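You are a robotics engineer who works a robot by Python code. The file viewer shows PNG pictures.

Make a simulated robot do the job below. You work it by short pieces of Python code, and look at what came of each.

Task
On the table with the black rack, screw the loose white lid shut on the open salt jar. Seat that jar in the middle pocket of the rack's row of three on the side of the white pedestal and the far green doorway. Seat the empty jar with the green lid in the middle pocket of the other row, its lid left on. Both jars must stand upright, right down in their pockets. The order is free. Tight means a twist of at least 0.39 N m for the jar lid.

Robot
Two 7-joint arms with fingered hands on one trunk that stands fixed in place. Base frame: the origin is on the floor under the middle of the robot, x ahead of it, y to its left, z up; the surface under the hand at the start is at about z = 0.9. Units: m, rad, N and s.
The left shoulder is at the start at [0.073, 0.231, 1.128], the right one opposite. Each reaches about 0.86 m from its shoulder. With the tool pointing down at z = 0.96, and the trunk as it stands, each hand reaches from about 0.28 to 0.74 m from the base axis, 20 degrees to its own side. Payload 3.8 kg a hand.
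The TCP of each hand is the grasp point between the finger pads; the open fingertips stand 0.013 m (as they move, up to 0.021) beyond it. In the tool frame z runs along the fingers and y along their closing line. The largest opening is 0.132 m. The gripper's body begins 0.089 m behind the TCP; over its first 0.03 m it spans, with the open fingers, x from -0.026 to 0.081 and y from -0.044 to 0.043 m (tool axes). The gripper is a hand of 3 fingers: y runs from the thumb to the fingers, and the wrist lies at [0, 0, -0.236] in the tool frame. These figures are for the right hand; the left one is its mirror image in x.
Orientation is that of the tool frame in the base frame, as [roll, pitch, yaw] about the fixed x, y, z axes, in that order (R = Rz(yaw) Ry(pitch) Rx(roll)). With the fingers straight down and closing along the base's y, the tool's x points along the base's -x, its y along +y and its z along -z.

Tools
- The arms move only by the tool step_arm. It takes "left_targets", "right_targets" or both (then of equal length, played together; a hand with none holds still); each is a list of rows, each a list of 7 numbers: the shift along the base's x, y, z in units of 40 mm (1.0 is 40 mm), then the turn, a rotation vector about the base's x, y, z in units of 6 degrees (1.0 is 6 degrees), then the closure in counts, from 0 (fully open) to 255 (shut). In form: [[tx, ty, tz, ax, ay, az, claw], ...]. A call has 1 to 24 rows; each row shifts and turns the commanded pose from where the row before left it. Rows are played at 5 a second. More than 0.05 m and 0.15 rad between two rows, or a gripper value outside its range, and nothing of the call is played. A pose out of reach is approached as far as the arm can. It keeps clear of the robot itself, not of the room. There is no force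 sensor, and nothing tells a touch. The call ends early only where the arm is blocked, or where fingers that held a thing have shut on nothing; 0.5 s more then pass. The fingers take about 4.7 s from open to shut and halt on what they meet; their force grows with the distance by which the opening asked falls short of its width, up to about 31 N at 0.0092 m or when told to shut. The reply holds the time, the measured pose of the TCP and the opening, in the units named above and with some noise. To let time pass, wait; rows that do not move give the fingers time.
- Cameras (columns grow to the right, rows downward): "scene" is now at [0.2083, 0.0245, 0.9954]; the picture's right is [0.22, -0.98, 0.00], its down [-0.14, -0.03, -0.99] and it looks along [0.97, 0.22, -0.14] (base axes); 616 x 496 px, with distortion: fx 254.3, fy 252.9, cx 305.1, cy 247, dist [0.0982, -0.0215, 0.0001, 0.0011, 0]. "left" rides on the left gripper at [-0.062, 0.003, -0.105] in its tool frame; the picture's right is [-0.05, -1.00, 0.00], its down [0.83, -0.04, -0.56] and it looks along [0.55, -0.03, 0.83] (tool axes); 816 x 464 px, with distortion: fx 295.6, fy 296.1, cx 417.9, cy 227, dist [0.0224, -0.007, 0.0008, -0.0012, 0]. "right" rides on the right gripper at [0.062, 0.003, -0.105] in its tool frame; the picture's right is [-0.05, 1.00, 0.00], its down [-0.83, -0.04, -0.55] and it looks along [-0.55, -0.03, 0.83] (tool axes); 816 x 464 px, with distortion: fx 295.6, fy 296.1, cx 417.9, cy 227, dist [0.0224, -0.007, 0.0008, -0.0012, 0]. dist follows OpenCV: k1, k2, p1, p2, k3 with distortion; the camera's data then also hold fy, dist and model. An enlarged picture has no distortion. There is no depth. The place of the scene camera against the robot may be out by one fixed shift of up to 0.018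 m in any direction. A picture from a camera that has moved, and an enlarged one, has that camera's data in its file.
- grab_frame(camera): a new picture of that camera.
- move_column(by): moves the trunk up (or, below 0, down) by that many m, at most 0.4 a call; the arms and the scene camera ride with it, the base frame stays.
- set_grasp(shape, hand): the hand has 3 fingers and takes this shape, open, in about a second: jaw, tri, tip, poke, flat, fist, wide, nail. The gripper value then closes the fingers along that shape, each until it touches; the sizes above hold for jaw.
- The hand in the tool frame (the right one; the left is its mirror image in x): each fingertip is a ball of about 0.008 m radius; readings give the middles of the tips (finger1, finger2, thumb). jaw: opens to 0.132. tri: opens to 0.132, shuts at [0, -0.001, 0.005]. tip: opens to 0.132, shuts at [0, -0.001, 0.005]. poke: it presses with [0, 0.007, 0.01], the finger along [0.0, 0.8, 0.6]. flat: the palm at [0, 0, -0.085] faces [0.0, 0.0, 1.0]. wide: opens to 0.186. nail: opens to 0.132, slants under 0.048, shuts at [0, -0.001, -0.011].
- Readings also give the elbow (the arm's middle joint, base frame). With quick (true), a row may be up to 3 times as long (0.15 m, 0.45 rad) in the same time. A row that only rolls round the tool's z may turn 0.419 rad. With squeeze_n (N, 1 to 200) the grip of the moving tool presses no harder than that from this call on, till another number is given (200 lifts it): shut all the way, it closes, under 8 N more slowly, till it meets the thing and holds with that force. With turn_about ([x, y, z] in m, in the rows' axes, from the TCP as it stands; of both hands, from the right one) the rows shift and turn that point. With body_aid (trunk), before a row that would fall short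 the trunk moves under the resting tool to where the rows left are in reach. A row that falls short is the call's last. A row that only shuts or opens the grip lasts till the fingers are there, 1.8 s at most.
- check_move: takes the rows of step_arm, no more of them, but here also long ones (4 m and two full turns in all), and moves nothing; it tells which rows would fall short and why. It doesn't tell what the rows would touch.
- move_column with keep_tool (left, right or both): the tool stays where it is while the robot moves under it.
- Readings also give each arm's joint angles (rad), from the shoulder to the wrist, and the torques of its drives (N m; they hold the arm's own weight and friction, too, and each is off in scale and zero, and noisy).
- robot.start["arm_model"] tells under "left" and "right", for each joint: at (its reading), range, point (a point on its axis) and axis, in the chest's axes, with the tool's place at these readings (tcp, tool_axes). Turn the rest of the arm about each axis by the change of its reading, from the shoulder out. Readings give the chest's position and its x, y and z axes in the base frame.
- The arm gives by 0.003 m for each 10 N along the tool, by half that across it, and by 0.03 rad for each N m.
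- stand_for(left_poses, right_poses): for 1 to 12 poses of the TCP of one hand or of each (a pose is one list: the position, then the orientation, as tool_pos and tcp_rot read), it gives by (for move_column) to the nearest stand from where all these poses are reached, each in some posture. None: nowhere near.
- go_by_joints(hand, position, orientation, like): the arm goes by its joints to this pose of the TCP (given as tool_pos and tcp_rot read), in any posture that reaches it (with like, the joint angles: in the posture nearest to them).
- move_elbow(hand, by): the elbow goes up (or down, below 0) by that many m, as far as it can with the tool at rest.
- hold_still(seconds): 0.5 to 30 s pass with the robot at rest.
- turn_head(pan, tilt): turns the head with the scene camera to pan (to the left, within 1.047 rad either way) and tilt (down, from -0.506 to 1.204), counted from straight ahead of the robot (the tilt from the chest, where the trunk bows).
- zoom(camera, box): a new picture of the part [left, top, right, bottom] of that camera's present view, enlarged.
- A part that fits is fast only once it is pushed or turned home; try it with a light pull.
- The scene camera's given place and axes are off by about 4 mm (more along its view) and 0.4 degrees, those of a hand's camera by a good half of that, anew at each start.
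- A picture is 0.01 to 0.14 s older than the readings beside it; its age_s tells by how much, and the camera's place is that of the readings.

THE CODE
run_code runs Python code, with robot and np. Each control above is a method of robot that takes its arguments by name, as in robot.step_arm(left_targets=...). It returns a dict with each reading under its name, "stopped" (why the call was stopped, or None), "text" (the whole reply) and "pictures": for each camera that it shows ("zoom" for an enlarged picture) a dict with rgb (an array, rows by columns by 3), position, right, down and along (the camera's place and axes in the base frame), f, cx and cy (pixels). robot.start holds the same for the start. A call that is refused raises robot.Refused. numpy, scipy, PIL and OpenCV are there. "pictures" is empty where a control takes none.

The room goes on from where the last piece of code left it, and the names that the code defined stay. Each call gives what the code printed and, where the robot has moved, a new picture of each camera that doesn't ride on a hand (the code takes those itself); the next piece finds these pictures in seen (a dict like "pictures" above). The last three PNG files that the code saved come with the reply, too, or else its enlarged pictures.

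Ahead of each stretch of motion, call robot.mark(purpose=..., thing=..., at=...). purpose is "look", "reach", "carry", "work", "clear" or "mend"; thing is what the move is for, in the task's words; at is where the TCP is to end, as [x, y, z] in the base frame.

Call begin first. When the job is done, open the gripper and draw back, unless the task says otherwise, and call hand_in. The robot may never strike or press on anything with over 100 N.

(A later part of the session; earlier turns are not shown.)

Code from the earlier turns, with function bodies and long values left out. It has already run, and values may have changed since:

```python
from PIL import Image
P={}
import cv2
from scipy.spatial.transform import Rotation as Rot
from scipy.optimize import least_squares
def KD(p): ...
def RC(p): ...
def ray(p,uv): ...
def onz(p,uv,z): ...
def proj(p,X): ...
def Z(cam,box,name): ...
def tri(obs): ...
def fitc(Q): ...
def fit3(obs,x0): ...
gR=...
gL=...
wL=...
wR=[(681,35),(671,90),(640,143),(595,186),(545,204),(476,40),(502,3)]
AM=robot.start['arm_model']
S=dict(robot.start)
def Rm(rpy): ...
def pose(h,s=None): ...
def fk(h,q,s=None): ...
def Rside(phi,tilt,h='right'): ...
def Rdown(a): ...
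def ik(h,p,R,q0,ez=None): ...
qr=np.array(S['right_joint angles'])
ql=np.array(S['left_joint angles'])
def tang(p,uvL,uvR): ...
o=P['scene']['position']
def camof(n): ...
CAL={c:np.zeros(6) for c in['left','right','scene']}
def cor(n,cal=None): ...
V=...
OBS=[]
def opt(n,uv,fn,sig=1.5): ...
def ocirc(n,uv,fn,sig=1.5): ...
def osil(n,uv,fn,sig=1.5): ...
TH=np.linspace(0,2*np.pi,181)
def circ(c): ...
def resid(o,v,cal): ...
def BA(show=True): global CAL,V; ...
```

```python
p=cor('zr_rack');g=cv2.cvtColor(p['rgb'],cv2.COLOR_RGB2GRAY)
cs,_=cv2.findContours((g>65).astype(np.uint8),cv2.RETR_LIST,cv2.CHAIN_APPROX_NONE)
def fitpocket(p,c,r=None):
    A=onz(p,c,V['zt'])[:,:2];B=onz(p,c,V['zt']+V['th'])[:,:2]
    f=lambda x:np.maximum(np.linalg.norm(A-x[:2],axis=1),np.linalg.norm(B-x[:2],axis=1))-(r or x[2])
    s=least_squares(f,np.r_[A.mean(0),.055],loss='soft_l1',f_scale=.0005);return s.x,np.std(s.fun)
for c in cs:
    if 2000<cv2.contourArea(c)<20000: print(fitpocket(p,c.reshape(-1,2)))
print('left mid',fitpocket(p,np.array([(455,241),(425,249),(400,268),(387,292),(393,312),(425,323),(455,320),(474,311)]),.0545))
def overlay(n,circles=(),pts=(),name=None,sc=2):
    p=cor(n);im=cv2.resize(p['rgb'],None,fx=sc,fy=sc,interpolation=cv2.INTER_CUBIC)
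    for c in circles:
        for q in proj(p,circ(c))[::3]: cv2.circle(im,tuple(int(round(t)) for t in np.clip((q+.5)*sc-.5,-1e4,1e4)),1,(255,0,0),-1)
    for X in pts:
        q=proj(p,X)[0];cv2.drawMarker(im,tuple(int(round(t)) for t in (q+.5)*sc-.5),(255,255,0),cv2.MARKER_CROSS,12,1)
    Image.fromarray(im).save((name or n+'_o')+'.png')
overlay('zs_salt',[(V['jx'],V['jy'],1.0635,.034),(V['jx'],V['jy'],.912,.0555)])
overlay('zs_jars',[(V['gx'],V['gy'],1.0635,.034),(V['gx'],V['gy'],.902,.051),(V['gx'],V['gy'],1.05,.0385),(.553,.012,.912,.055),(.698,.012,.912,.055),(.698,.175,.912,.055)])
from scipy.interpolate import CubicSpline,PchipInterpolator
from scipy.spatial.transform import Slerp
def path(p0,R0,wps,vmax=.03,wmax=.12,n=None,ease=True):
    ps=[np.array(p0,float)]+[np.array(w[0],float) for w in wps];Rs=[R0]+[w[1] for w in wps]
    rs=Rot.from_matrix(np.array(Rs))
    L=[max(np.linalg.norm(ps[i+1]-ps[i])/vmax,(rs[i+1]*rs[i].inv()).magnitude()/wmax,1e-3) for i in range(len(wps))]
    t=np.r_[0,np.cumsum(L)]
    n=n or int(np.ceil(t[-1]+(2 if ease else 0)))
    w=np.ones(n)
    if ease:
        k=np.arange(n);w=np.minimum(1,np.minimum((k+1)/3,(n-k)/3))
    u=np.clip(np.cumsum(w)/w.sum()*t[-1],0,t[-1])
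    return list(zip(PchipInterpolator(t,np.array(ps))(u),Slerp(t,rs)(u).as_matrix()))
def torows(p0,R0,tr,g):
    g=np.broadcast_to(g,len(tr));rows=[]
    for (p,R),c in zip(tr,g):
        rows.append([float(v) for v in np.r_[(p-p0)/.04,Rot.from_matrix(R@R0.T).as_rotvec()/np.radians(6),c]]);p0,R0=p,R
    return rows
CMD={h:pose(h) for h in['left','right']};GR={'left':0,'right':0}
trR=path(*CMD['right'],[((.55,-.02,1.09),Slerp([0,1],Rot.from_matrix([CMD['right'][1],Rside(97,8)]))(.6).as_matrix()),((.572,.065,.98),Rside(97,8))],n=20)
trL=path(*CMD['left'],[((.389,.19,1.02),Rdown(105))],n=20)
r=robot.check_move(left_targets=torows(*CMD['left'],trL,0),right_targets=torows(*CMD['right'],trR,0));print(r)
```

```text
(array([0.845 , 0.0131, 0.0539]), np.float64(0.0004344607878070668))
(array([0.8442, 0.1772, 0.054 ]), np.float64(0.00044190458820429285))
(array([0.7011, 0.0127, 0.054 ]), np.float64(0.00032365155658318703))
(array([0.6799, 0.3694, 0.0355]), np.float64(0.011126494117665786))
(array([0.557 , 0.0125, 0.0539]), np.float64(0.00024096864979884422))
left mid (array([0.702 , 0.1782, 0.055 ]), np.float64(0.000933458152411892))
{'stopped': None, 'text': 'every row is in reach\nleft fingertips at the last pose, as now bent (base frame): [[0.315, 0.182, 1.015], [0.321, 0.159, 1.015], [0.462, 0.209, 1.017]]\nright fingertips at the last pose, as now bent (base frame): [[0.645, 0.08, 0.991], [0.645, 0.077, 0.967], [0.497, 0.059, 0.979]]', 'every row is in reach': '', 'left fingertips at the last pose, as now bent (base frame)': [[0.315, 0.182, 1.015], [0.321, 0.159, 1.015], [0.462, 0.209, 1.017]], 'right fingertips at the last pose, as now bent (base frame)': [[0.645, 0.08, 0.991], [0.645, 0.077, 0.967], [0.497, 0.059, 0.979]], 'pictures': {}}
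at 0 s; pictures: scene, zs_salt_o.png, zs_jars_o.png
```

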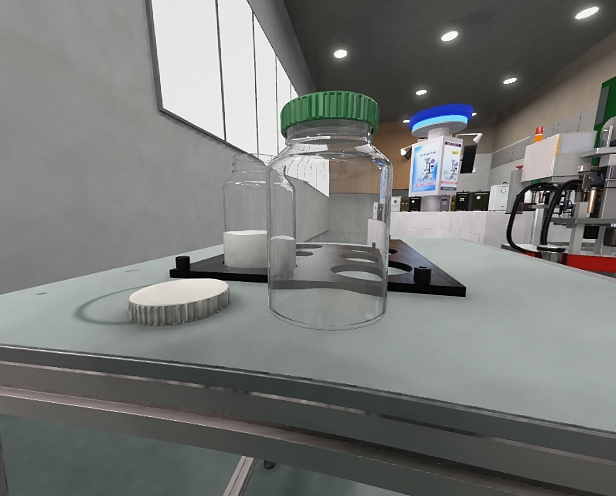

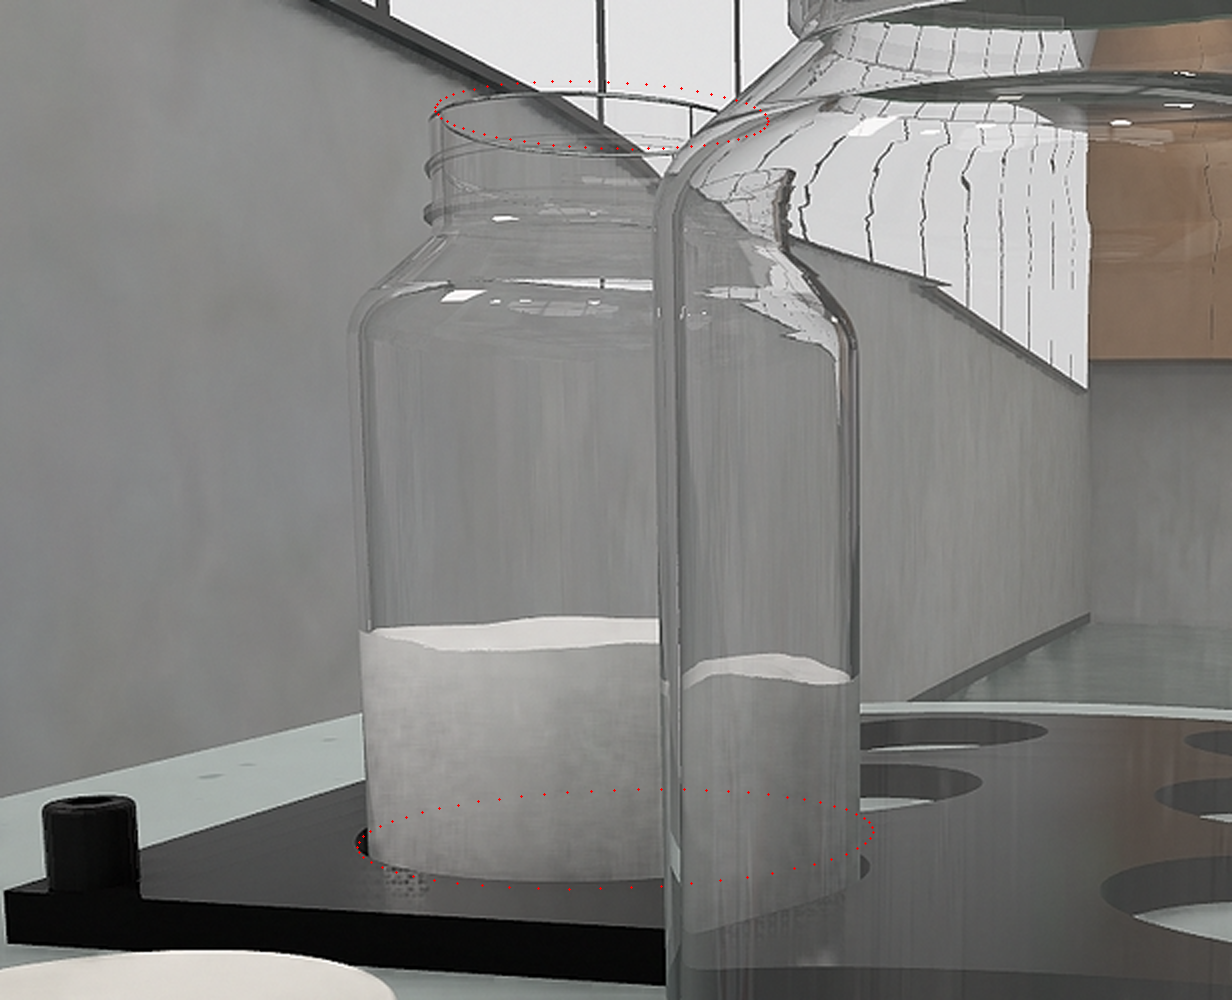

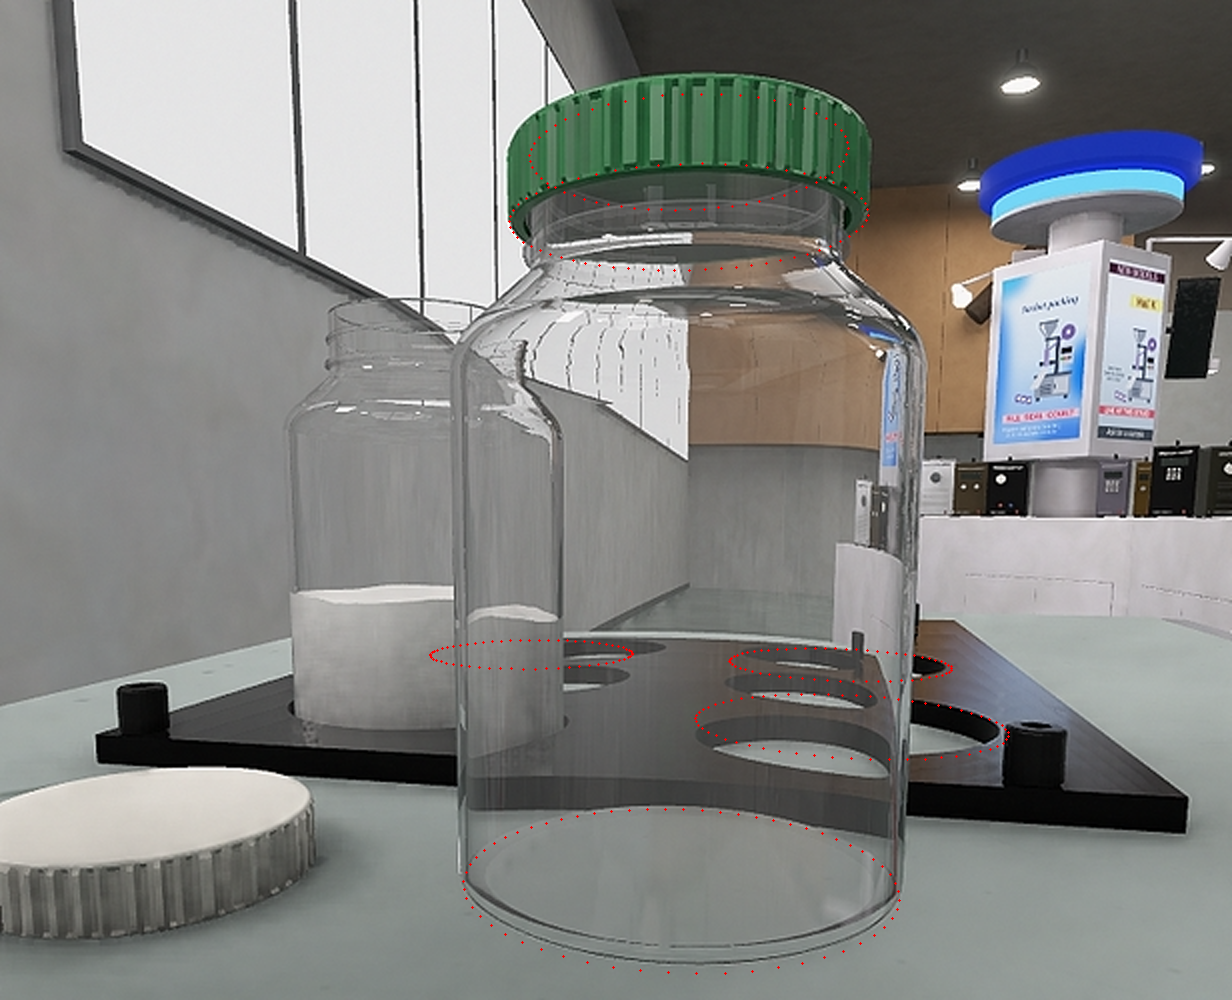

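```python
def handpts(h,gap=.132):
    s=1 if h=='right' else -1;w=gap/2+.018;k=max(w,.07)
    pts=[(x,sg*y,z) for sg in(1,-1) for x in(-.024,.024) for y,z in[(w-.016,.013),(w,.01),(w,-.01),(k,-.03),(k,-.05),(.06,-.075),(.046,-.1),(.046,-.14)]]
    pts+=[(s*x,y,z) for x in(-.028,.03,.081) for y in(-.044,0,.044) for z in(-.089,-.13)]
    pts+=[(.045*np.cos(a),.045*np.sin(a),z) for a in np.arange(0,6.2,.785) for z in(-.17,-.2,-.236,-.27)]
    return np.array(pts)
def clear(h,tr,jars,gap=.132):
    H=handpts(h,gap);out=[]
    for p,R in tr:
        W=H@R.T+p;o=[]
        for j in jars:
            dr=np.linalg.norm(W[:,:2]-j[:2],axis=1)-.052;dz=W[:,2]-1.066
            o.append(np.where((dr>0)&(dz>0),np.hypot(dr,dz),np.maximum(dr,dz)).min())
        out.append(o+[W[:,2].min()-.912])
    return np.array(out)
G=np.array([V['gx'],V['gy']]);J=np.array([.556,.176])
print(clear('right',trR,[G,J]).T);print(clear('left',trL,[G,J]).T)
print(clear('right',path(*trR[-1],[((.555,.178,.975),Rside(95,8))]),[G,J]).T)
q=qr.copy()
for p_,R_ in trR:
    q,e,el=ik('right',p_,R_,q);print(q.round(2),el.round(2))
```

```text
[[0.1189 0.117  0.115  0.1117 0.1094 0.1086 0.1093 0.1063 0.0959 0.0857
  0.0759 0.0665 0.0573 0.0479 0.0368 0.0271 0.0204 0.0182 0.0196 0.0209]
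 [0.1716 0.1653 0.1563 0.1478 0.1401 0.133  0.1268 0.1214 0.1171 0.1106
  0.1049 0.1003 0.0944 0.0883 0.083  0.0795 0.0758 0.0716 0.0686 0.0642]
 [0.2692 0.2608 0.2479 0.2348 0.2214 0.2075 0.1937 0.1801 0.1668 0.1539
  0.1413 0.1293 0.1172 0.1049 0.0924 0.0799 0.0675 0.0551 0.0467 0.0424]]
[[0.1507 0.1433 0.1327 0.1204 0.1081 0.0963 0.0851 0.0746 0.0652 0.0575
  0.0525 0.0511 0.0532 0.0574 0.0628 0.0684 0.0741 0.0798 0.0747 0.0719]
 [0.176  0.1669 0.1533 0.1399 0.1268 0.1129 0.0993 0.0862 0.0736 0.0618
  0.0511 0.0424 0.0366 0.0354 0.0377 0.0346 0.0312 0.0291 0.0286 0.0286]
 [0.2972 0.2896 0.2781 0.2667 0.2553 0.2438 0.2324 0.2209 0.2095 0.198
  0.1866 0.1751 0.1637 0.1522 0.1408 0.1293 0.1179 0.1064 0.0988 0.095 ]]
[[0.0209 0.0202 0.0185 0.0219 0.0301 0.0356]
 [0.0565 0.0421 0.0248 0.0161 0.0158 0.0162]
 [0.042  0.0412 0.0399 0.0387 0.0378 0.0374]]
[ 2.73  0.9  -1.64  1.41 -0.8   1.76  2.69] [ 0.29 -0.31  1.35]
[ 2.7   0.9  -1.64  1.37 -0.77  1.76  2.7 ] [ 0.3  -0.31  1.35]
[ 2.65  0.89 -1.65  1.3  -0.73  1.75  2.7 ] [ 0.31 -0.31  1.33]
[ 2.6   0.88 -1.65  1.23 -0.69  1.74  2.72] [ 0.32 -0.31  1.32]
[ 2.55  0.87 -1.65  1.17 -0.65  1.73  2.73] [ 0.33 -0.31  1.31]
[ 2.5   0.87 -1.65  1.11 -0.6   1.71  2.75] [ 0.34 -0.31  1.3 ]
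[ 2.45  0.86 -1.65  1.07 -0.55  1.69  2.77] [ 0.35 -0.31  1.28]
[ 2.39  0.85 -1.64  1.03 -0.51  1.67  2.79] [ 0.35 -0.31  1.27]
[ 2.34  0.85 -1.63  1.01 -0.46  1.63  2.82] [ 0.36 -0.31  1.26]
[ 2.29  0.86 -1.62  1.   -0.41  1.59  2.85] [ 0.37 -0.32  1.24]
[ 2.24  0.87 -1.61  1.   -0.36  1.54  2.88] [ 0.37 -0.32  1.23]
[ 2.19  0.88 -1.6   1.03 -0.31  1.48  2.91] [ 0.37 -0.33  1.21]
[ 2.13  0.89 -1.59  1.05 -0.26  1.41  2.93] [ 0.37 -0.34  1.2 ]
[ 2.08  0.9  -1.58  1.08 -0.21  1.33  2.95] [ 0.38 -0.34  1.18]
[ 2.02  0.9  -1.57  1.12 -0.16  1.25  2.96] [ 0.38 -0.35  1.17]
[ 1.96  0.89 -1.55  1.15 -0.1   1.16  2.96] [ 0.38 -0.35  1.15]
[ 1.9   0.88 -1.53  1.19 -0.05  1.07  2.96] [ 0.38 -0.35  1.13]
[ 1.83  0.86 -1.5   1.22  0.    0.98  2.95] [ 0.38 -0.35  1.11]
[ 1.78  0.85 -1.48  1.25  0.04  0.91  2.93] [ 0.38 -0.35  1.09]
[ 1.76  0.84 -1.47  1.26  0.06  0.88  2.93] [ 0.38 -0.35  1.09]
at 0 s; pictures: none, as the robot has not moved
```

```python
def show(r,hs=('left','right')):
    print('t',r.get('time'),'stopped',r['stopped'])
    for h in hs:
        p,R=pose(h,r);print(h,p,'dp(mm)',((p-CMD[h][0])*1000).round(1),'dR(deg)',np.degrees(Rot.from_matrix(R@CMD[h][1].T).as_rotvec()).round(2),'gap',r[h+'_finger_gap'],'\n  q',r[h+'_joint angles'],'tau',r[h+'_joint torques'],'\n  tips',r[h+'_fingertips'],'elbow',r[h+'_elbow'])
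def run(L=None,Rr=None,gl=None,gr=None,quiet=False,**kw):
    global S
    a={}
    for h,tr,g in(('left',L,gl),('right',Rr,gr)):
        if tr is None: continue
        g=GR[h] if g is None else g
        a[h+'_targets']=torows(*CMD[h],tr,g)
    r=robot.step_arm(**a,**kw)
    for h,tr in(('left',L),('right',Rr)):
        if tr is not None: CMD[h]=tr[-1];GR[h]=a[h+'_targets'][-1][6]
    S=r
    if r['stopped']: print(r['text'])
    if not quiet: show(r);print('chest',r['chest position'],r['chest axes'][0])
    return r
def snap(c,name,sc=2):
    r=robot.grab_frame(camera=c);p=r['pictures'][c];P[name]=p
    Image.fromarray(cv2.resize(p['rgb'],None,fx=sc,fy=sc,interpolation=cv2.INTER_CUBIC)).save(name+'.png');return p
robot.mark(purpose='reach',thing='white lid (left hand) and salt jar (right hand)',at=[.389,.19,1.02])
r=run(trL,trR,gl=np.linspace(0,58,20),gr=0)
print(r['text'])
snap('left','fl1');snap('right','fr1');
```

```text
t 4.5 stopped None
left [0.3892 0.1885 1.0197] dp(mm) [ 0.2 -1.5 -0.3] dR(deg) [ 0.14  0.13 -0.06] gap 0.1009 
  q [2.595, 1.396, -1.833, 2.164, -1.054, 1.417, 1.424] tau [10.69, -0.41, 5.46, -2.38, 0.03, 0.07, -0.07] 
  tips [[-0.0128, 0.0588, 0.0054], [0.0122, 0.0583, 0.0039], [-0.0001, -0.0592, 0.0042]] elbow [0.2476, 0.451, 1.2867]
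right [0.5729 0.0651 0.9802] dp(mm) [0.9 0.1 0.2] dR(deg) [-0.05 -0.12 -0.14] gap 0.1319 
  q [1.798, 0.846, -1.534, 1.26, 0.131, 0.883, 2.878] tau [14.37, 4.8, 6.54, 0.46, 0.86, 0.39, 0.13] 
  tips [[0.0121, 0.0743, 0.0049], [-0.0125, 0.0749, 0.0046], [0.0003, -0.0751, 0.0042]] elbow [0.382, -0.3522, 1.0967]
chest [0.0317, -0.0008, 1.106] [0.9189, 0.0, -0.3946]
time: 4.5
left_tool_pos: [0.3892, 0.1885, 1.0197]
left_tcp_rot: [3.14, 0.003, -1.31]
left_finger_gap: 0.1009
left_shape: jaw
left_fingertips: [[-0.0128, 0.0588, 0.0054], [0.0122, 0.0583, 0.0039], [-0.0001, -0.0592, 0.0042]]
left_joint angles: [2.595, 1.396, -1.833, 2.164, -1.054, 1.417, 1.424]
left_joint torques: [10.69, -0.41, 5.46, -2.38, 0.03, 0.07, -0.07]
left_elbow: [0.2476, 0.451, 1.2867]
right_tool_pos: [0.5729, 0.0651, 0.9802]
right_tcp_rot: [3.127, -1.43, 1.705]
right_finger_gap: 0.1319
right_shape: jaw
right_fingertips: [[0.0121, 0.0743, 0.0049], [-0.0125, 0.0749, 0.0046], [0.0003, -0.0751, 0.0042]]
right_joint angles: [1.798, 0.846, -1.534, 1.26, 0.131, 0.883, 2.878]
right_joint torques: [14.37, 4.8, 6.54, 0.46, 0.86, 0.39, 0.13]
right_elbow: [0.382, -0.3522, 1.0967]
left joints allow a turn about the tool's z of: [4.538, -1.571]
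right joints allow a turn about the tool's z of: [0.524, -6.283]
trunk travel left (down, up): [-0.404, 0.077]
chest position: [0.0317, -0.0008, 1.106]
chest axes: [[0.9189, 0.0, -0.3946], [0.0, 1.0, 0.0001], [0.3946, -0.0001, 0.9189]]
head pan, tilt: [0.222, 0.14]
at 4 s; pictures: scene, fl1.png, fr1.png
```

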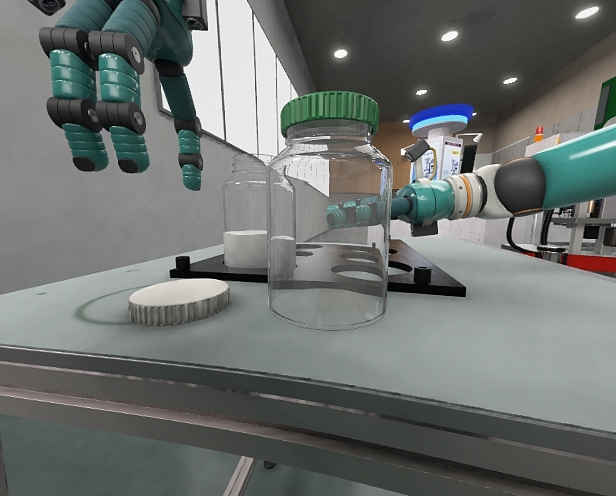

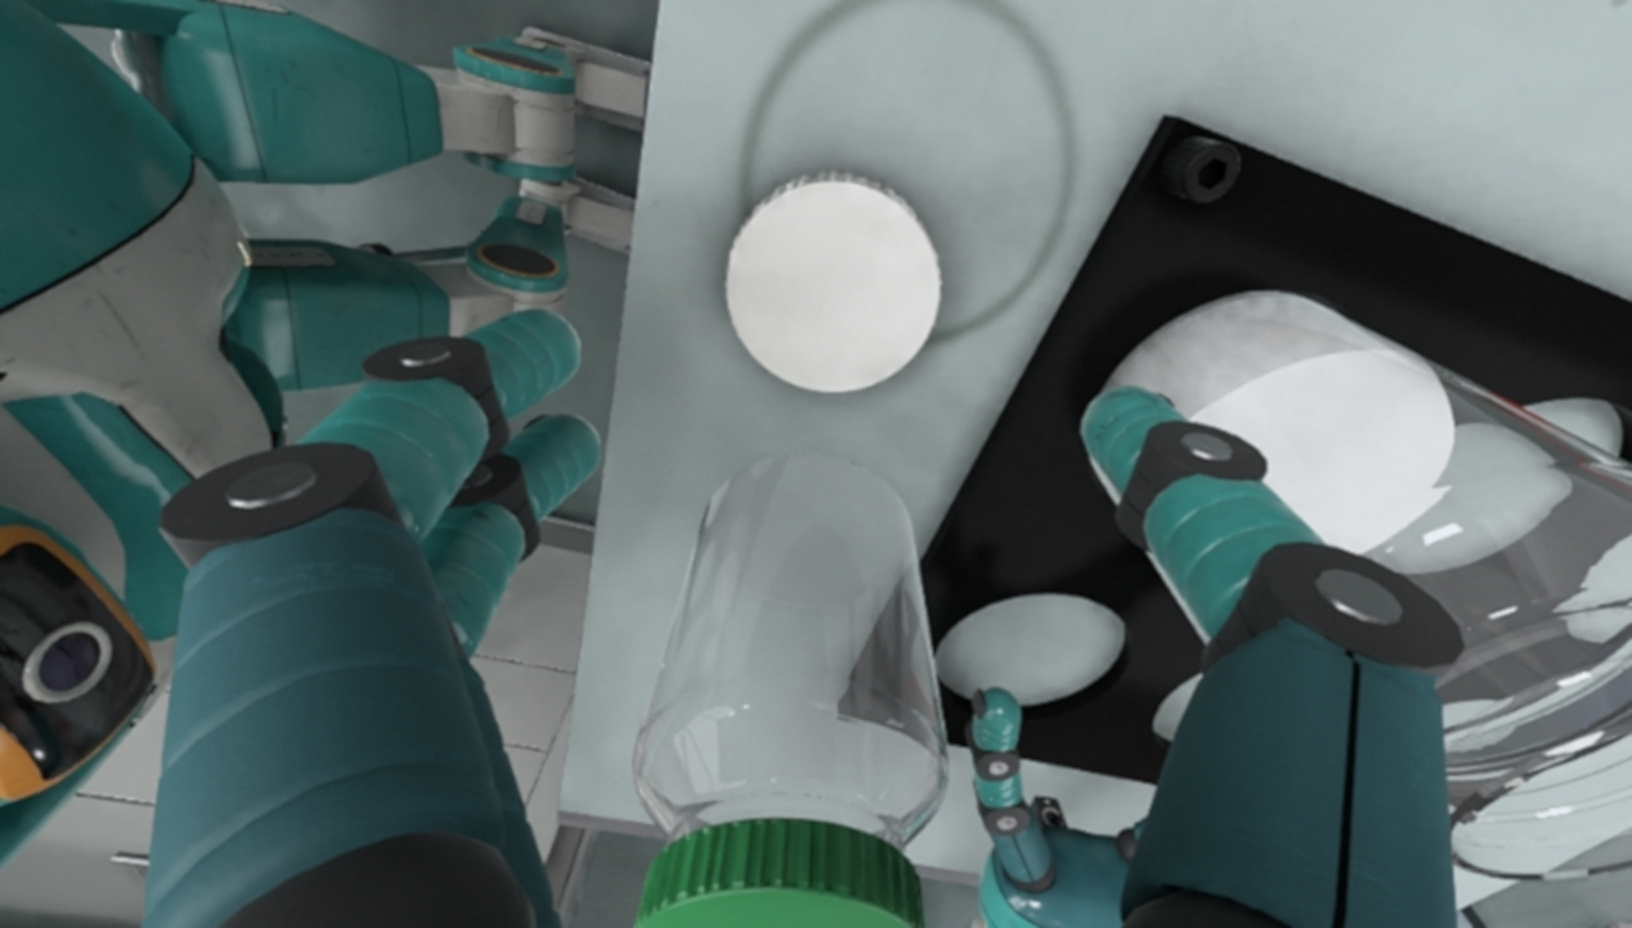

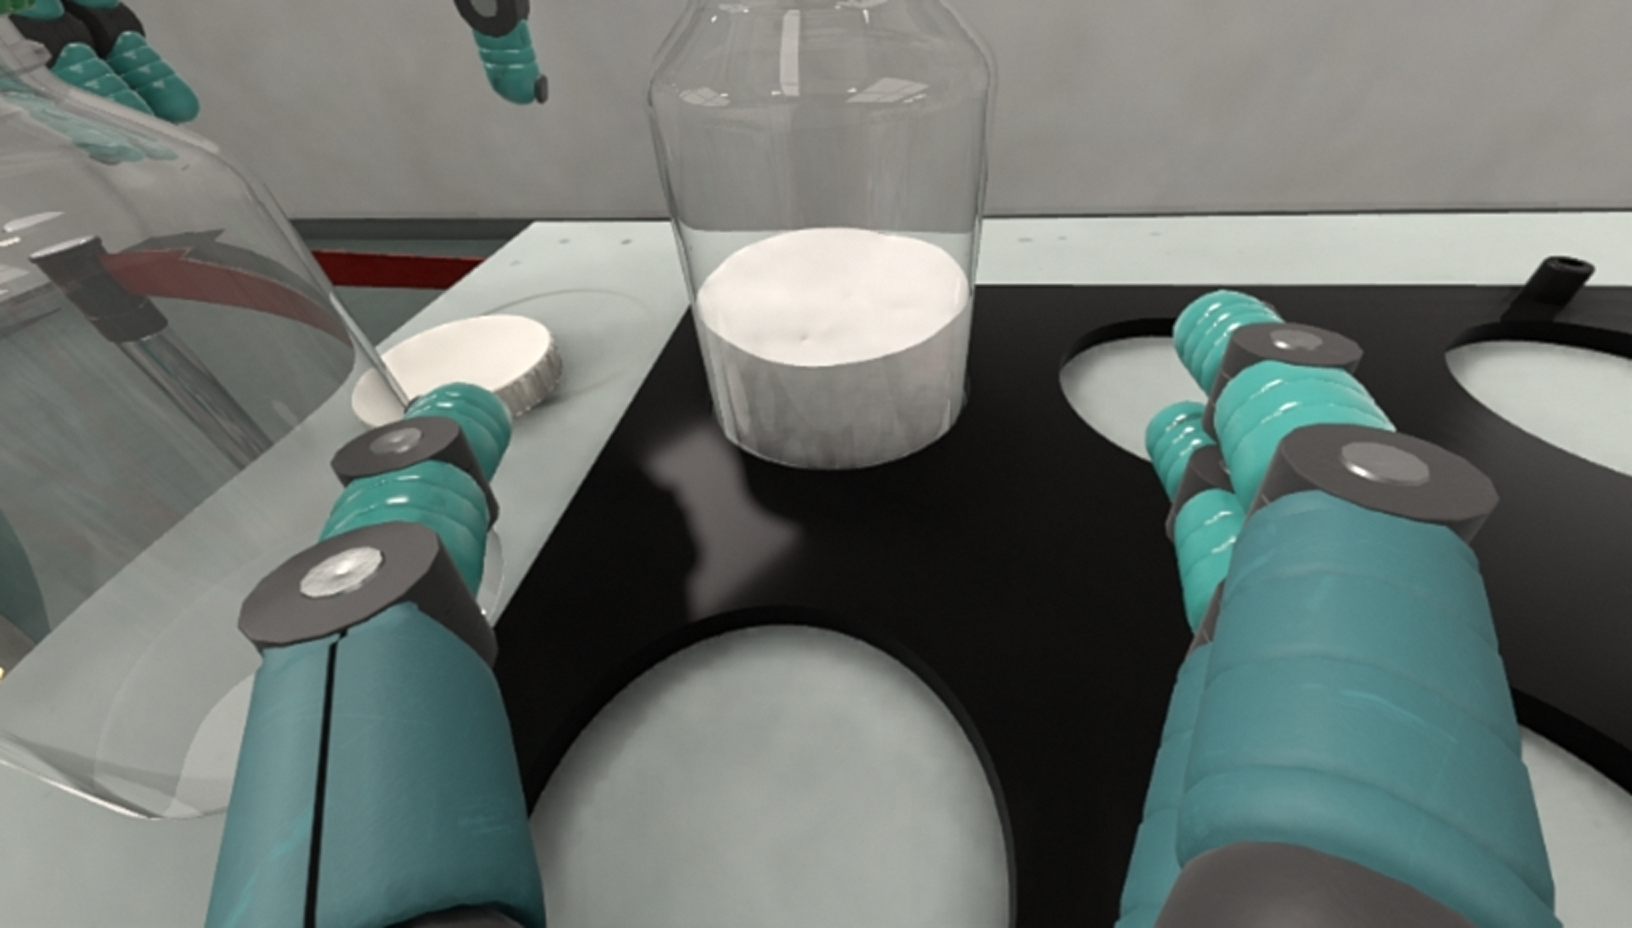

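```python
from scipy.ndimage import map_coordinates,gaussian_filter
def h2(uv): return (np.array(uv,float)+.5)/2-.5
def snapedge(n,uv,c,w=2.5):
    p=cor(n);g=gaussian_filter(p['rgb'].astype(float).mean(2),.7);q=proj(p,circ(c));out=[]
    for u in np.array(uv,float):
        i=min(np.argmin(((q-u)**2).sum(1)),len(q)-2);t=q[i+1]-q[i];t/=np.linalg.norm(t);nn=np.array([t[1],-t[0]])
        s=np.arange(-w,w+.01,.1);pr=np.mean([map_coordinates(g,(u+k*t+s[:,None]*nn)[:,::-1].T,order=3) for k in(-1,0,1)],0)
        out.append(u+s[np.argmax(np.abs(np.gradient(pr)))]*nn)
    return np.array(out)
V.update(px=.557,py=.0125,pdx=.144,pdy=.1645,pa=0.,pr=.054,tcx=.3,tcy=.38,s2x=.39,s2y=.35,s3x=.35,s3y=.35)
def pk(v,i,j,top=0):
    c,s=np.cos(v['pa']),np.sin(v['pa']);a,b=i*v['pdx'],j*v['pdy']
    return (v['px']+c*a-s*b,v['py']+s*a+c*b,v['zt']+top*v['th'],v['pr'])
def addpocket(n,uv,i,j,sig=1.,snap_=True):
    p=cor(n);uv=np.array(uv,float);c=np.array(pk(V,i,j)[:2])
    A=np.linalg.norm(onz(p,uv,V['zt'])[:,:2]-c,axis=1);B=np.linalg.norm(onz(p,uv,V['zt']+V['th'])[:,:2]-c,axis=1)
    for top,m in((0,A>B),(1,A<=B)):
        if m.any(): ocirc(n,snapedge(n,uv[m],pk(V,i,j,top)) if snap_ else uv[m],lambda v,top=top:pk(v,i,j,top),sig)
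for c in cs:
    if 2000<cv2.contourArea(c)<20000:
        c=c.reshape(-1,2);x,e=fitpocket(cor('zr_rack'),c)
        if e<.002: addpocket('zr_rack',c[::len(c)//16],round((x[0]-.557)/.144),round((x[1]-.0125)/.1645))
addpocket('zr_rack',[(455,241),(425,249),(400,268),(387,292),(393,312),(425,323),(455,320),(474,311)],1,1)
addpocket('fr1',h2([(540,800),(590,730),(660,662),(730,630),(800,625),(870,648),(940,705),(990,790),(1008,880)]),0,0,1.5)
addpocket('fr1',h2([(1165,337),(1120,339),(1080,354),(1061,380),(1073,407),(1100,434),(1135,455)]),1,1)
addpocket('fr1',h2([(1535,732),(1580,760),(1620,790)]),1,0,2)
addpocket('fr1',h2([(1600,351),(1540,342),(1480,341),(1470,385),(1530,427),(1600,463)]),2,1)
addpocket('fl1',h2([(945,638),(980,607),(1040,594),(1095,601),(1124,630),(1105,675),(1050,701),(955,692)]),0,0)
wl=lambda v:(v['wx'],v['wy'],v['zt']+v['wh'],v['wr'])
ocirc('fl1',snapedge('fl1',h2([(727,285),(745,225),(790,190),(835,180),(885,196),(925,238),(940,290),(922,345),(880,381),(833,392),(780,377),(742,340)]),wl(V)),wl,1)
ocirc('fr1',snapedge('fr1',h2([(400,345),(440,325),(490,315),(530,318),(551,338),(535,364),(505,386)]),wl(V)),wl,1)
opt('fl1',h2((1214,172)),lambda v:(v['bx'],v['by'],v['zt']+v['th']+v['hb']),1)
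opt('fl1',h2((1165,114)),lambda v:(v['x1'],v['y1'],v['zt']),1)
osil('fr1',h2([(655,140),(674,230),(700,350),(993,120),(982,220),(970,340)]),lambda v:(v['jx'],v['jy'],v['jr']),1.5)
osil('fl1',h2([(1400,346),(1550,424),(1170,585)]),lambda v:(v['jx'],v['jy'],v['jr']),1.5)
osil('fl1',h2([(692,560),(655,690),(918,560),(940,700)]),lambda v:(v['gx'],v['gy'],v['gR']),1.5)
osil('fr1',h2([(275,200),(350,315)]),lambda v:(v['gx'],v['gy'],v['gR']),2)
for k,a,b in(('tc',(533,222),(615,252)),('s2',(627,242),(650,120)),('s3',(564,241),(657,195))):
    fn=lambda v,k=k:(v[k+'x'],v[k+'y'],v['zt'])
    opt('fr1',h2(a),fn,1);opt('left',h2(b),fn,1)
opt('right',h2((1551,52)),lambda v:(v['s2x'],v['s2y'],v['zt']),1)
BA()
Z('scene',[320,130,520,290],'zs_rh')
print(tri([(cor('zs_rh'),(330,330)),(cor('fl1'),h2((1045,805)))]))
```

```text
zt=0.9007(0.6) th=0.0100(0.4) x0=0.4755(0.9) y0=-0.0730(0.8) x1=0.4752(0.5) y1=0.2656(0.6) hb=0.0153(0.6) bx=0.4860(0.6) by=0.2548(0.6) cx=0.4854(1.2) cy=-0.0361(0.9) s1x=0.4977(1.4) s1y=0.3437(1.5) gx=0.4159(0.5) gy=0.0566(0.4) gz=1.0631(0.6) gr=0.0375(0.2) wx=0.3901(0.4) wy=0.1807(0.4) wh=0.0159(0.5) wr=0.0378(0.2) jx=0.5582(0.6) jy=0.1773(0.7) jr=0.0519(0.3) gR=0.0511(0.3) gro=0.0383(0.3) wro=0.0385(0.4) px=0.5574(0.5) py=0.0141(0.5) pdx=0.1439(0.5) pdy=0.1642(0.6) pa=-0.0023(2.6) pr=0.0543(0.2) tcx=0.3153(1.3) tcy=0.3795(1.5) s2x=0.3985(0.7) s2y=0.3443(1.0) s3x=0.3545(1.1) s3y=0.3457(1.4)
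{'left': array([-0.0013, -0.0008,  0.0047, -0.0008, -0.0016,  0.0019]), 'right': array([ 0.0014, -0.0003,  0.0068, -0.0031, -0.    ,  0.004 ]), 'scene': array([-0.0119,  0.0027, -0.0087, -0.0026,  0.0026,  0.001 ])} 26.978399582577563
c zr_green [681.  35.] [ 1.5 -2.3 -3.4 -4.9 -0.9  1.4  0.7]
s zs_salt [181. 330.] [1.3 4.5 0.1 3.5]
zs_rh (500, 616, 3) {'position': array([0.2083, 0.0244, 0.9955]), 'right': array([ 0.2193, -0.9756, -0.0001]), 'down': array([-0.1366, -0.0306, -0.9902]), 'along': array([ 0.966 ,  0.2172, -0.14  ]), 'f': 803.2, 'cx': -35.8, 'cy': 364.4, 'age_s': 0.056}
(array([ 0.5934, -0.057 ,  0.9484]), [array([-1.8,  2.4]), array([-0. ,  1.4])])
at 4 s; pictures: zs_rh.png
```

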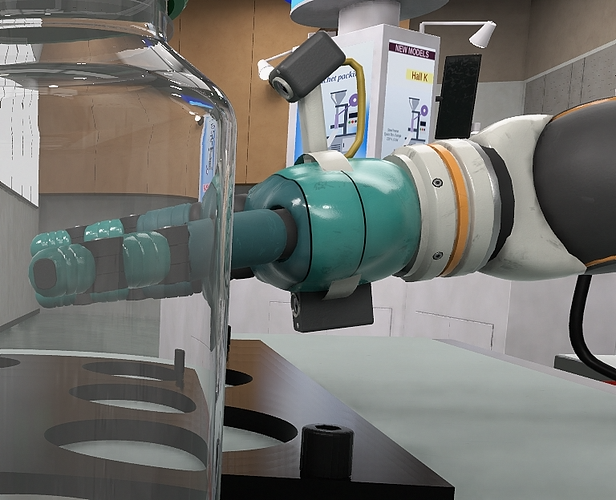

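```python
tg=np.array([.390,.1812,.9158])
robot.mark(purpose='reach',thing='white lid',at=tg.tolist())
tr=path(*CMD['left'],[((.390,.1815,.95),Rdown(105)),(tg,Rdown(105))],vmax=.02)
r=run(tr,gl=np.linspace(58,70,len(tr)))
snap('left','fl2')
p,R=pose('left')
c=np.array([V['wx'],V['wy'],V['zt']+V['wh']]);print('lid top in tool',R.T@(c-p))
overlay('fl2',[wl(V)],np.array(S['left_fingertips'])@R.T+p,name='fl2')
Z('scene',[80,230,280,350],'zs_lid2');
```

```text
t 6.5 stopped None
left [0.3899 0.1815 0.9154] dp(mm) [-0.1  0.3 -0.4] dR(deg) [ 0.11  0.24 -0.17] gap 0.0945 
  q [2.403, 1.312, -1.932, 2.253, -1.297, 1.182, 1.543] tau [12.23, 0.62, 5.36, -1.34, 0.02, -0.05, 0.0] 
  tips [[-0.0123, 0.0555, 0.0048], [0.0114, 0.0557, 0.005], [-0.0004, -0.057, 0.005]] elbow [0.2852, 0.4412, 1.261]
right [0.5728 0.0654 0.9803] dp(mm) [0.8 0.4 0.3] dR(deg) [-0.1  -0.17 -0.25] gap 0.1319 
  q [1.798, 0.845, -1.534, 1.26, 0.131, 0.883, 2.88] tau [14.5, 4.46, 6.83, -0.3, 0.83, 0.44, -0.06] 
  tips [[0.0121, 0.0743, 0.0049], [-0.0125, 0.0749, 0.0046], [0.0003, -0.0751, 0.0042]] elbow [0.3811, -0.3529, 1.098]
chest [0.0318, -0.0007, 1.1059] [0.9187, 0.0, -0.3949]
lid top in tool [ 0.0008  0.0001 -0.0012]
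zs_lid2 (500, 616, 3) {'position': array([0.2083, 0.0245, 0.9953]), 'right': array([ 0.2193, -0.9756,  0.    ]), 'down': array([-0.1366, -0.0307, -0.9902]), 'along': array([ 0.966 ,  0.2172, -0.14  ]), 'f': 831.4, 'cx': 696.8, 'cy': 111.5, 'age_s': 0.028}
at 6 s; pictures: scene, fl2.png, zs_lid2.png
```

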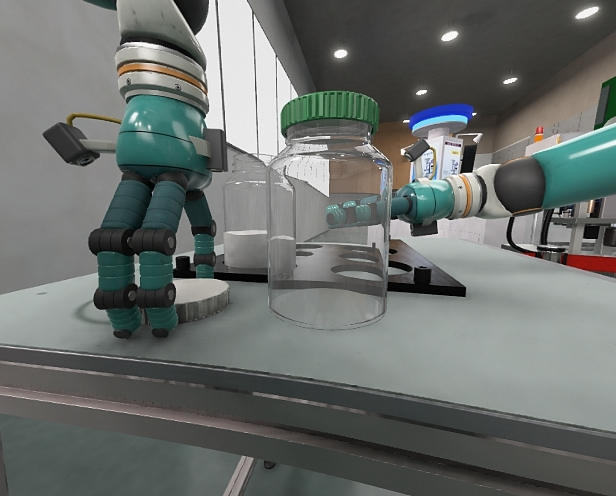

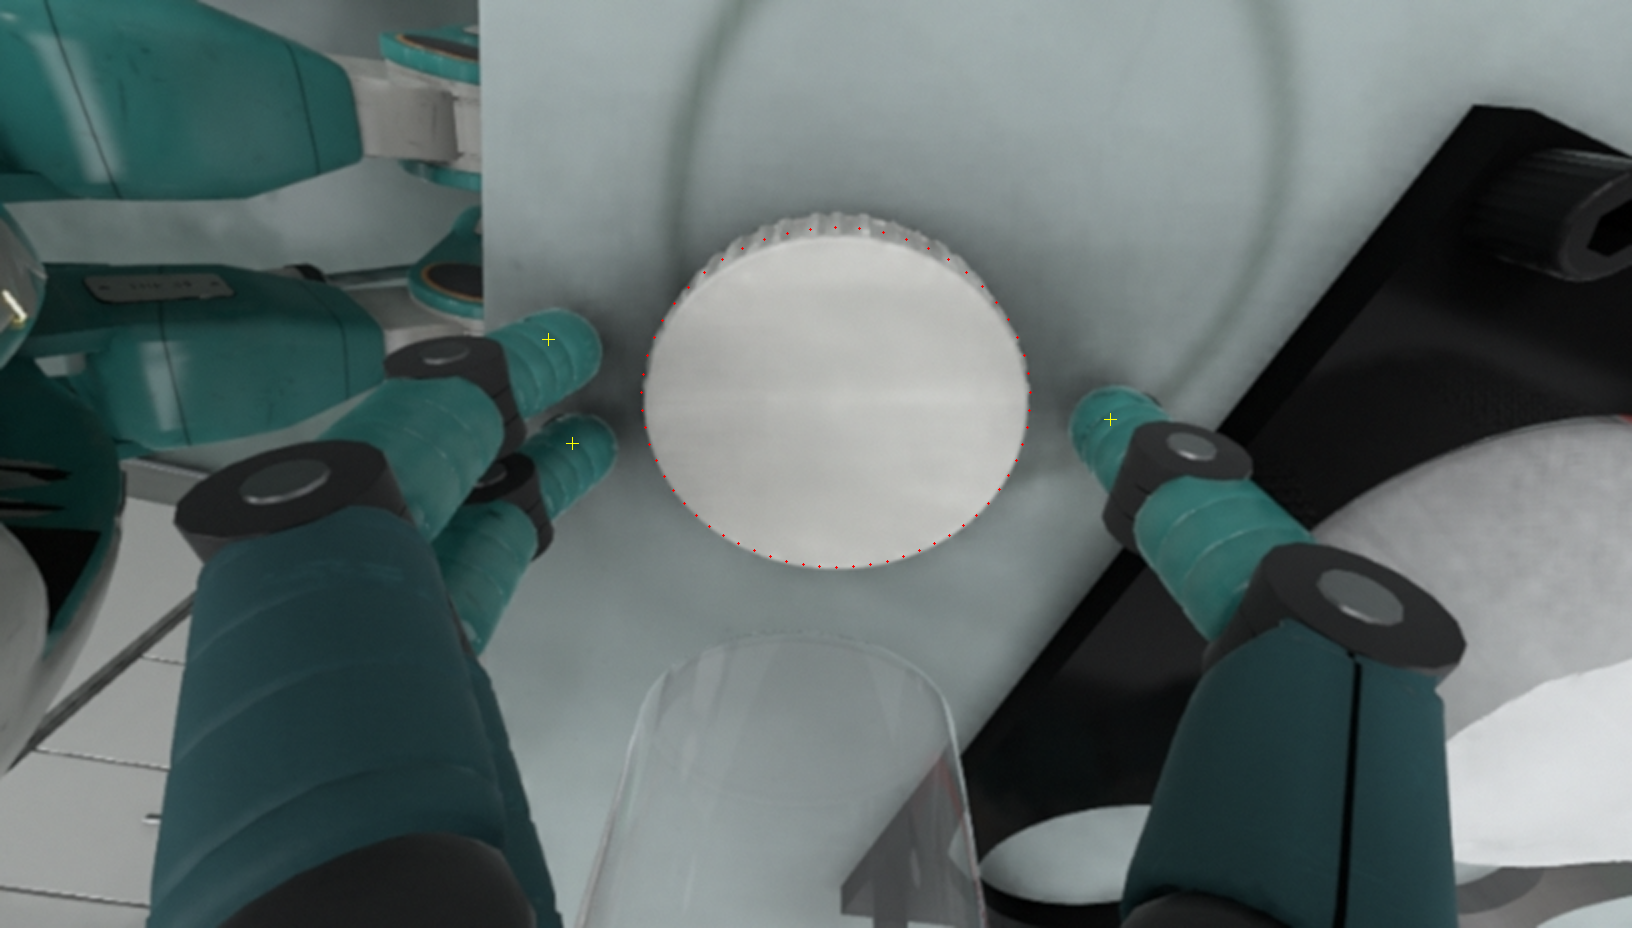

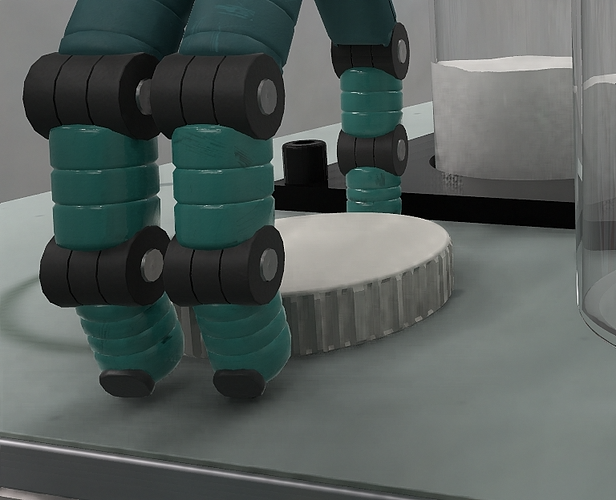

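```python
p,R=CMD['left'];p2=p+R[:,0]*.0008
r=run([(p2,R),(p2,R)],gl=[85,255])
snap('left','fl3')
p,R=pose('left')
overlay('fl3',[wl(V)],np.array(S['left_fingertips'])@R.T+p,name='fl3')
Z('scene',[80,230,280,350],'zs_lid3');
```

```text
t 8.7 stopped None
left [0.3905 0.1806 0.9176] dp(mm) [0.3 0.2 1.8] dR(deg) [ 0.03  0.1  -0.17] gap 0.0656 
  q [2.405, 1.311, -1.929, 2.253, -1.295, 1.182, 1.545] tau [12.19, 1.24, 5.4, -1.41, 0.05, -0.01, -0.06] 
  tips [[-0.0115, 0.0404, 0.0052], [0.012, 0.0394, 0.0051], [0.0008, -0.0432, 0.0043]] elbow [0.2858, 0.4382, 1.2599]
right [0.5728 0.0655 0.9802] dp(mm) [0.8 0.5 0.2] dR(deg) [-0.05 -0.12  0.03] gap 0.1319 
  q [1.798, 0.845, -1.534, 1.26, 0.131, 0.883, 2.88] tau [14.21, 5.72, 6.27, 0.02, 0.82, 0.48, 0.0] 
  tips [[0.0121, 0.0743, 0.0049], [-0.0125, 0.0749, 0.0046], [0.0003, -0.0751, 0.0042]] elbow [0.3811, -0.3529, 1.098]
chest [0.0318, -0.0007, 1.1059] [0.9187, 0.0, -0.3949]
zs_lid3 (500, 616, 3) {'position': array([0.2083, 0.0245, 0.9953]), 'right': array([ 0.2193, -0.9756,  0.    ]), 'down': array([-0.1366, -0.0307, -0.9902]), 'along': array([ 0.966 ,  0.2172, -0.14  ]), 'f': 831.4, 'cx': 696.8, 'cy': 111.5, 'age_s': 0.049}
at 9 s; pictures: scene, fl3.png, zs_lid3.png
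```

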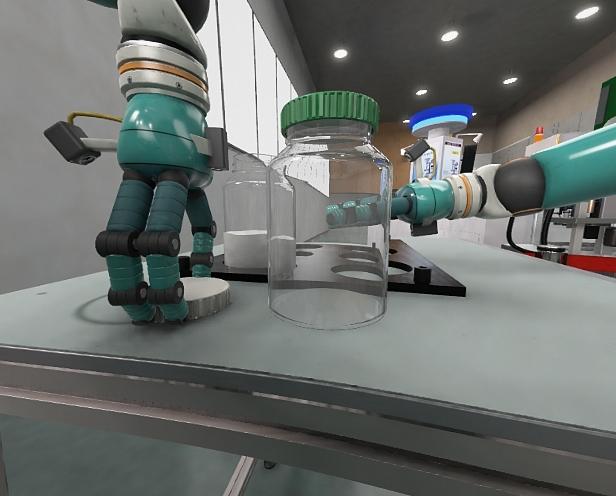

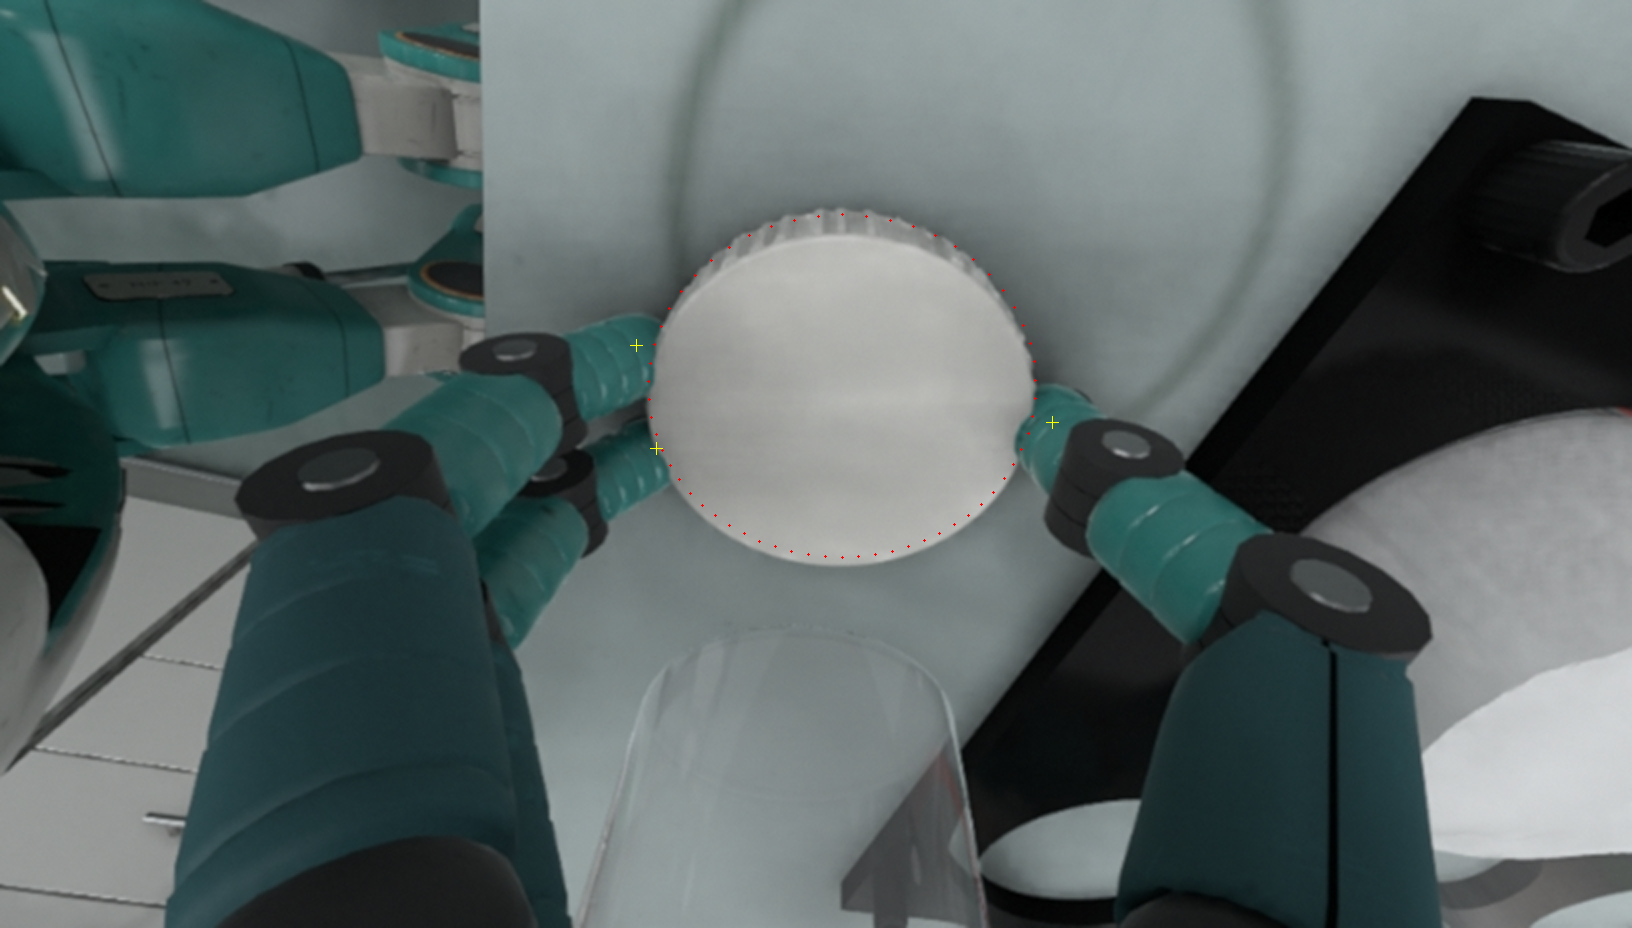

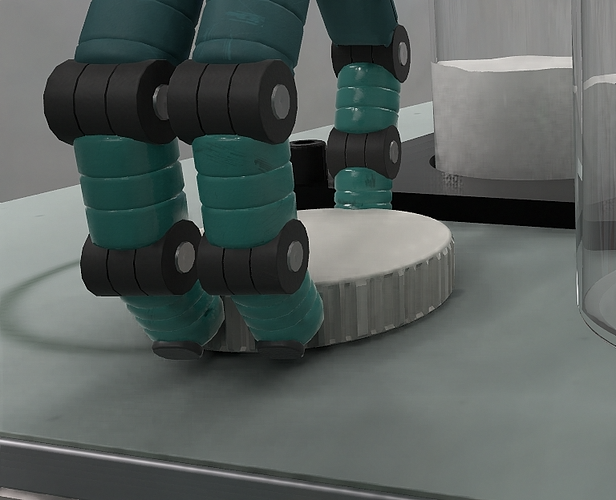

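```python
J=np.array([.558,.1778])
p,R=CMD['left']
trL=path(p,R,[((.391,.181,1.04),Rdown(108)),((.425,.181,1.10),Rdown(135)),((J[0],J[1],1.095),Rdown(208))],vmax=.03,wmax=.125)
n=len(trL);print(n)
tR=path(*CMD['right'],[((J[0]+.003,J[1]-.04,.979),Rside(95,8)),((J[0],J[1],.978),Rside(95,8))],n=12)
trR=[CMD['right']]*(n-12)+tR
print(clear('left',trL,[G,J],.07).T);print(clear('right',tR,[G,J]).T)
print(robot.check_move(left_targets=torows(*CMD['left'],trL,255),right_targets=torows(*CMD['right'],trR,0))['text'])
```

```text
21
[[0.0443 0.0482 0.0486 0.0543 0.0537 0.0495 0.0414 0.0336 0.0322 0.03
  0.0305 0.0343 0.0401 0.0391 0.0419 0.0488 0.0597 0.0741 0.091  0.1034
  0.109 ]
 [0.042  0.0419 0.0417 0.0415 0.0412 0.0433 0.0483 0.0422 0.0395 0.0359
  0.033  0.0285 0.0247 0.0221 0.0205 0.0198 0.0191 0.0183 0.0173 0.0165
  0.016 ]
 [0.0025 0.0251 0.0565 0.0842 0.1079 0.1284 0.1487 0.1655 0.1744 0.175
  0.175  0.1749 0.1748 0.1746 0.1742 0.1738 0.1731 0.1723 0.1713 0.1705
  0.17  ]]
[[0.0206 0.0202 0.0193 0.0186 0.0182 0.0173 0.0176 0.0202 0.0246 0.0305
  0.0351 0.0375]
 [0.0637 0.0576 0.0488 0.0406 0.0332 0.0267 0.0215 0.0178 0.0158 0.0157
  0.0161 0.0167]
 [0.0424 0.0423 0.0422 0.0421 0.0419 0.0417 0.0415 0.0413 0.041  0.0407
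  0.0405 0.0404]]
every row is in reach
left fingertips at the last pose, as now bent (base frame): [[0.567, 0.137, 1.091], [0.588, 0.148, 1.091], [0.538, 0.215, 1.092]]
right fingertips at the last pose, as now bent (base frame): [[0.631, 0.191, 0.989], [0.632, 0.187, 0.965], [0.483, 0.175, 0.977]]
at 9 s; pictures: scene
```

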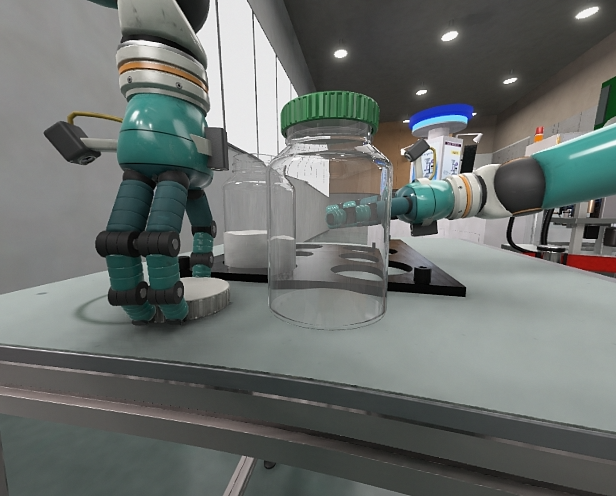

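```python
robot.mark(purpose='carry',thing='white lid to the salt jar',at=[float(J[0]),float(J[1]),1.095])
r=run(trL,trR,gl=255,gr=0)
print([l for l in r['text'].split('\n') if 'allow' in l])
snap('left','fl4');snap('right','fr4');Z('scene',[205,100,305,190],'zs_4');
```

```text
t 13.2 stopped None
left [0.5584 0.1781 1.0979] dp(mm) [0.4 0.3 2.9] dR(deg) [ 0.05 -0.3   0.02] gap 0.0656 
  q [2.618, 1.0, -1.99, 1.307, -0.892, 1.557, 2.731] tau [15.88, 1.46, 5.38, -2.95, -0.03, -0.08, -0.1] 
  tips [[-0.0115, 0.0404, 0.0052], [0.012, 0.0394, 0.0051], [0.0008, -0.0432, 0.0043]] elbow [0.3092, 0.3405, 1.316]
right [0.5586 0.1767 0.9783] dp(mm) [ 0.6 -1.1  0.3] dR(deg) [-0.12 -0.06 -0.15] gap 0.1319 
  q [1.888, 0.625, -1.609, 1.23, 0.283, 0.667, 2.808] tau [14.7, 5.67, 6.39, -0.06, 0.69, 0.39, 0.03] 
  tips [[0.0121, 0.0743, 0.0049], [-0.0125, 0.0749, 0.0046], [0.0003, -0.0751, 0.0042]] elbow [0.3987, -0.2774, 1.1016]
chest [0.0317, -0.0007, 1.1062] [0.919, 0.0, -0.3943]
["left joints allow a turn about the tool's z of: [5.934, -0.524]", "right joints allow a turn about the tool's z of: [0.524, -6.283]"]
zs_4 (500, 616, 3) {'position': array([0.2084, 0.0246, 0.9957]), 'right': array([ 0.2194, -0.9756,  0.    ]), 'down': array([-0.1367, -0.0308, -0.9901]), 'along': array([ 0.966 ,  0.2172, -0.1401]), 'f': 1457.5, 'cx': 590.0, 'cy': 823.1, 'age_s': 0.053}
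at 13 s; pictures: scene, fl4.png, fr4.png, zs_4.png
```

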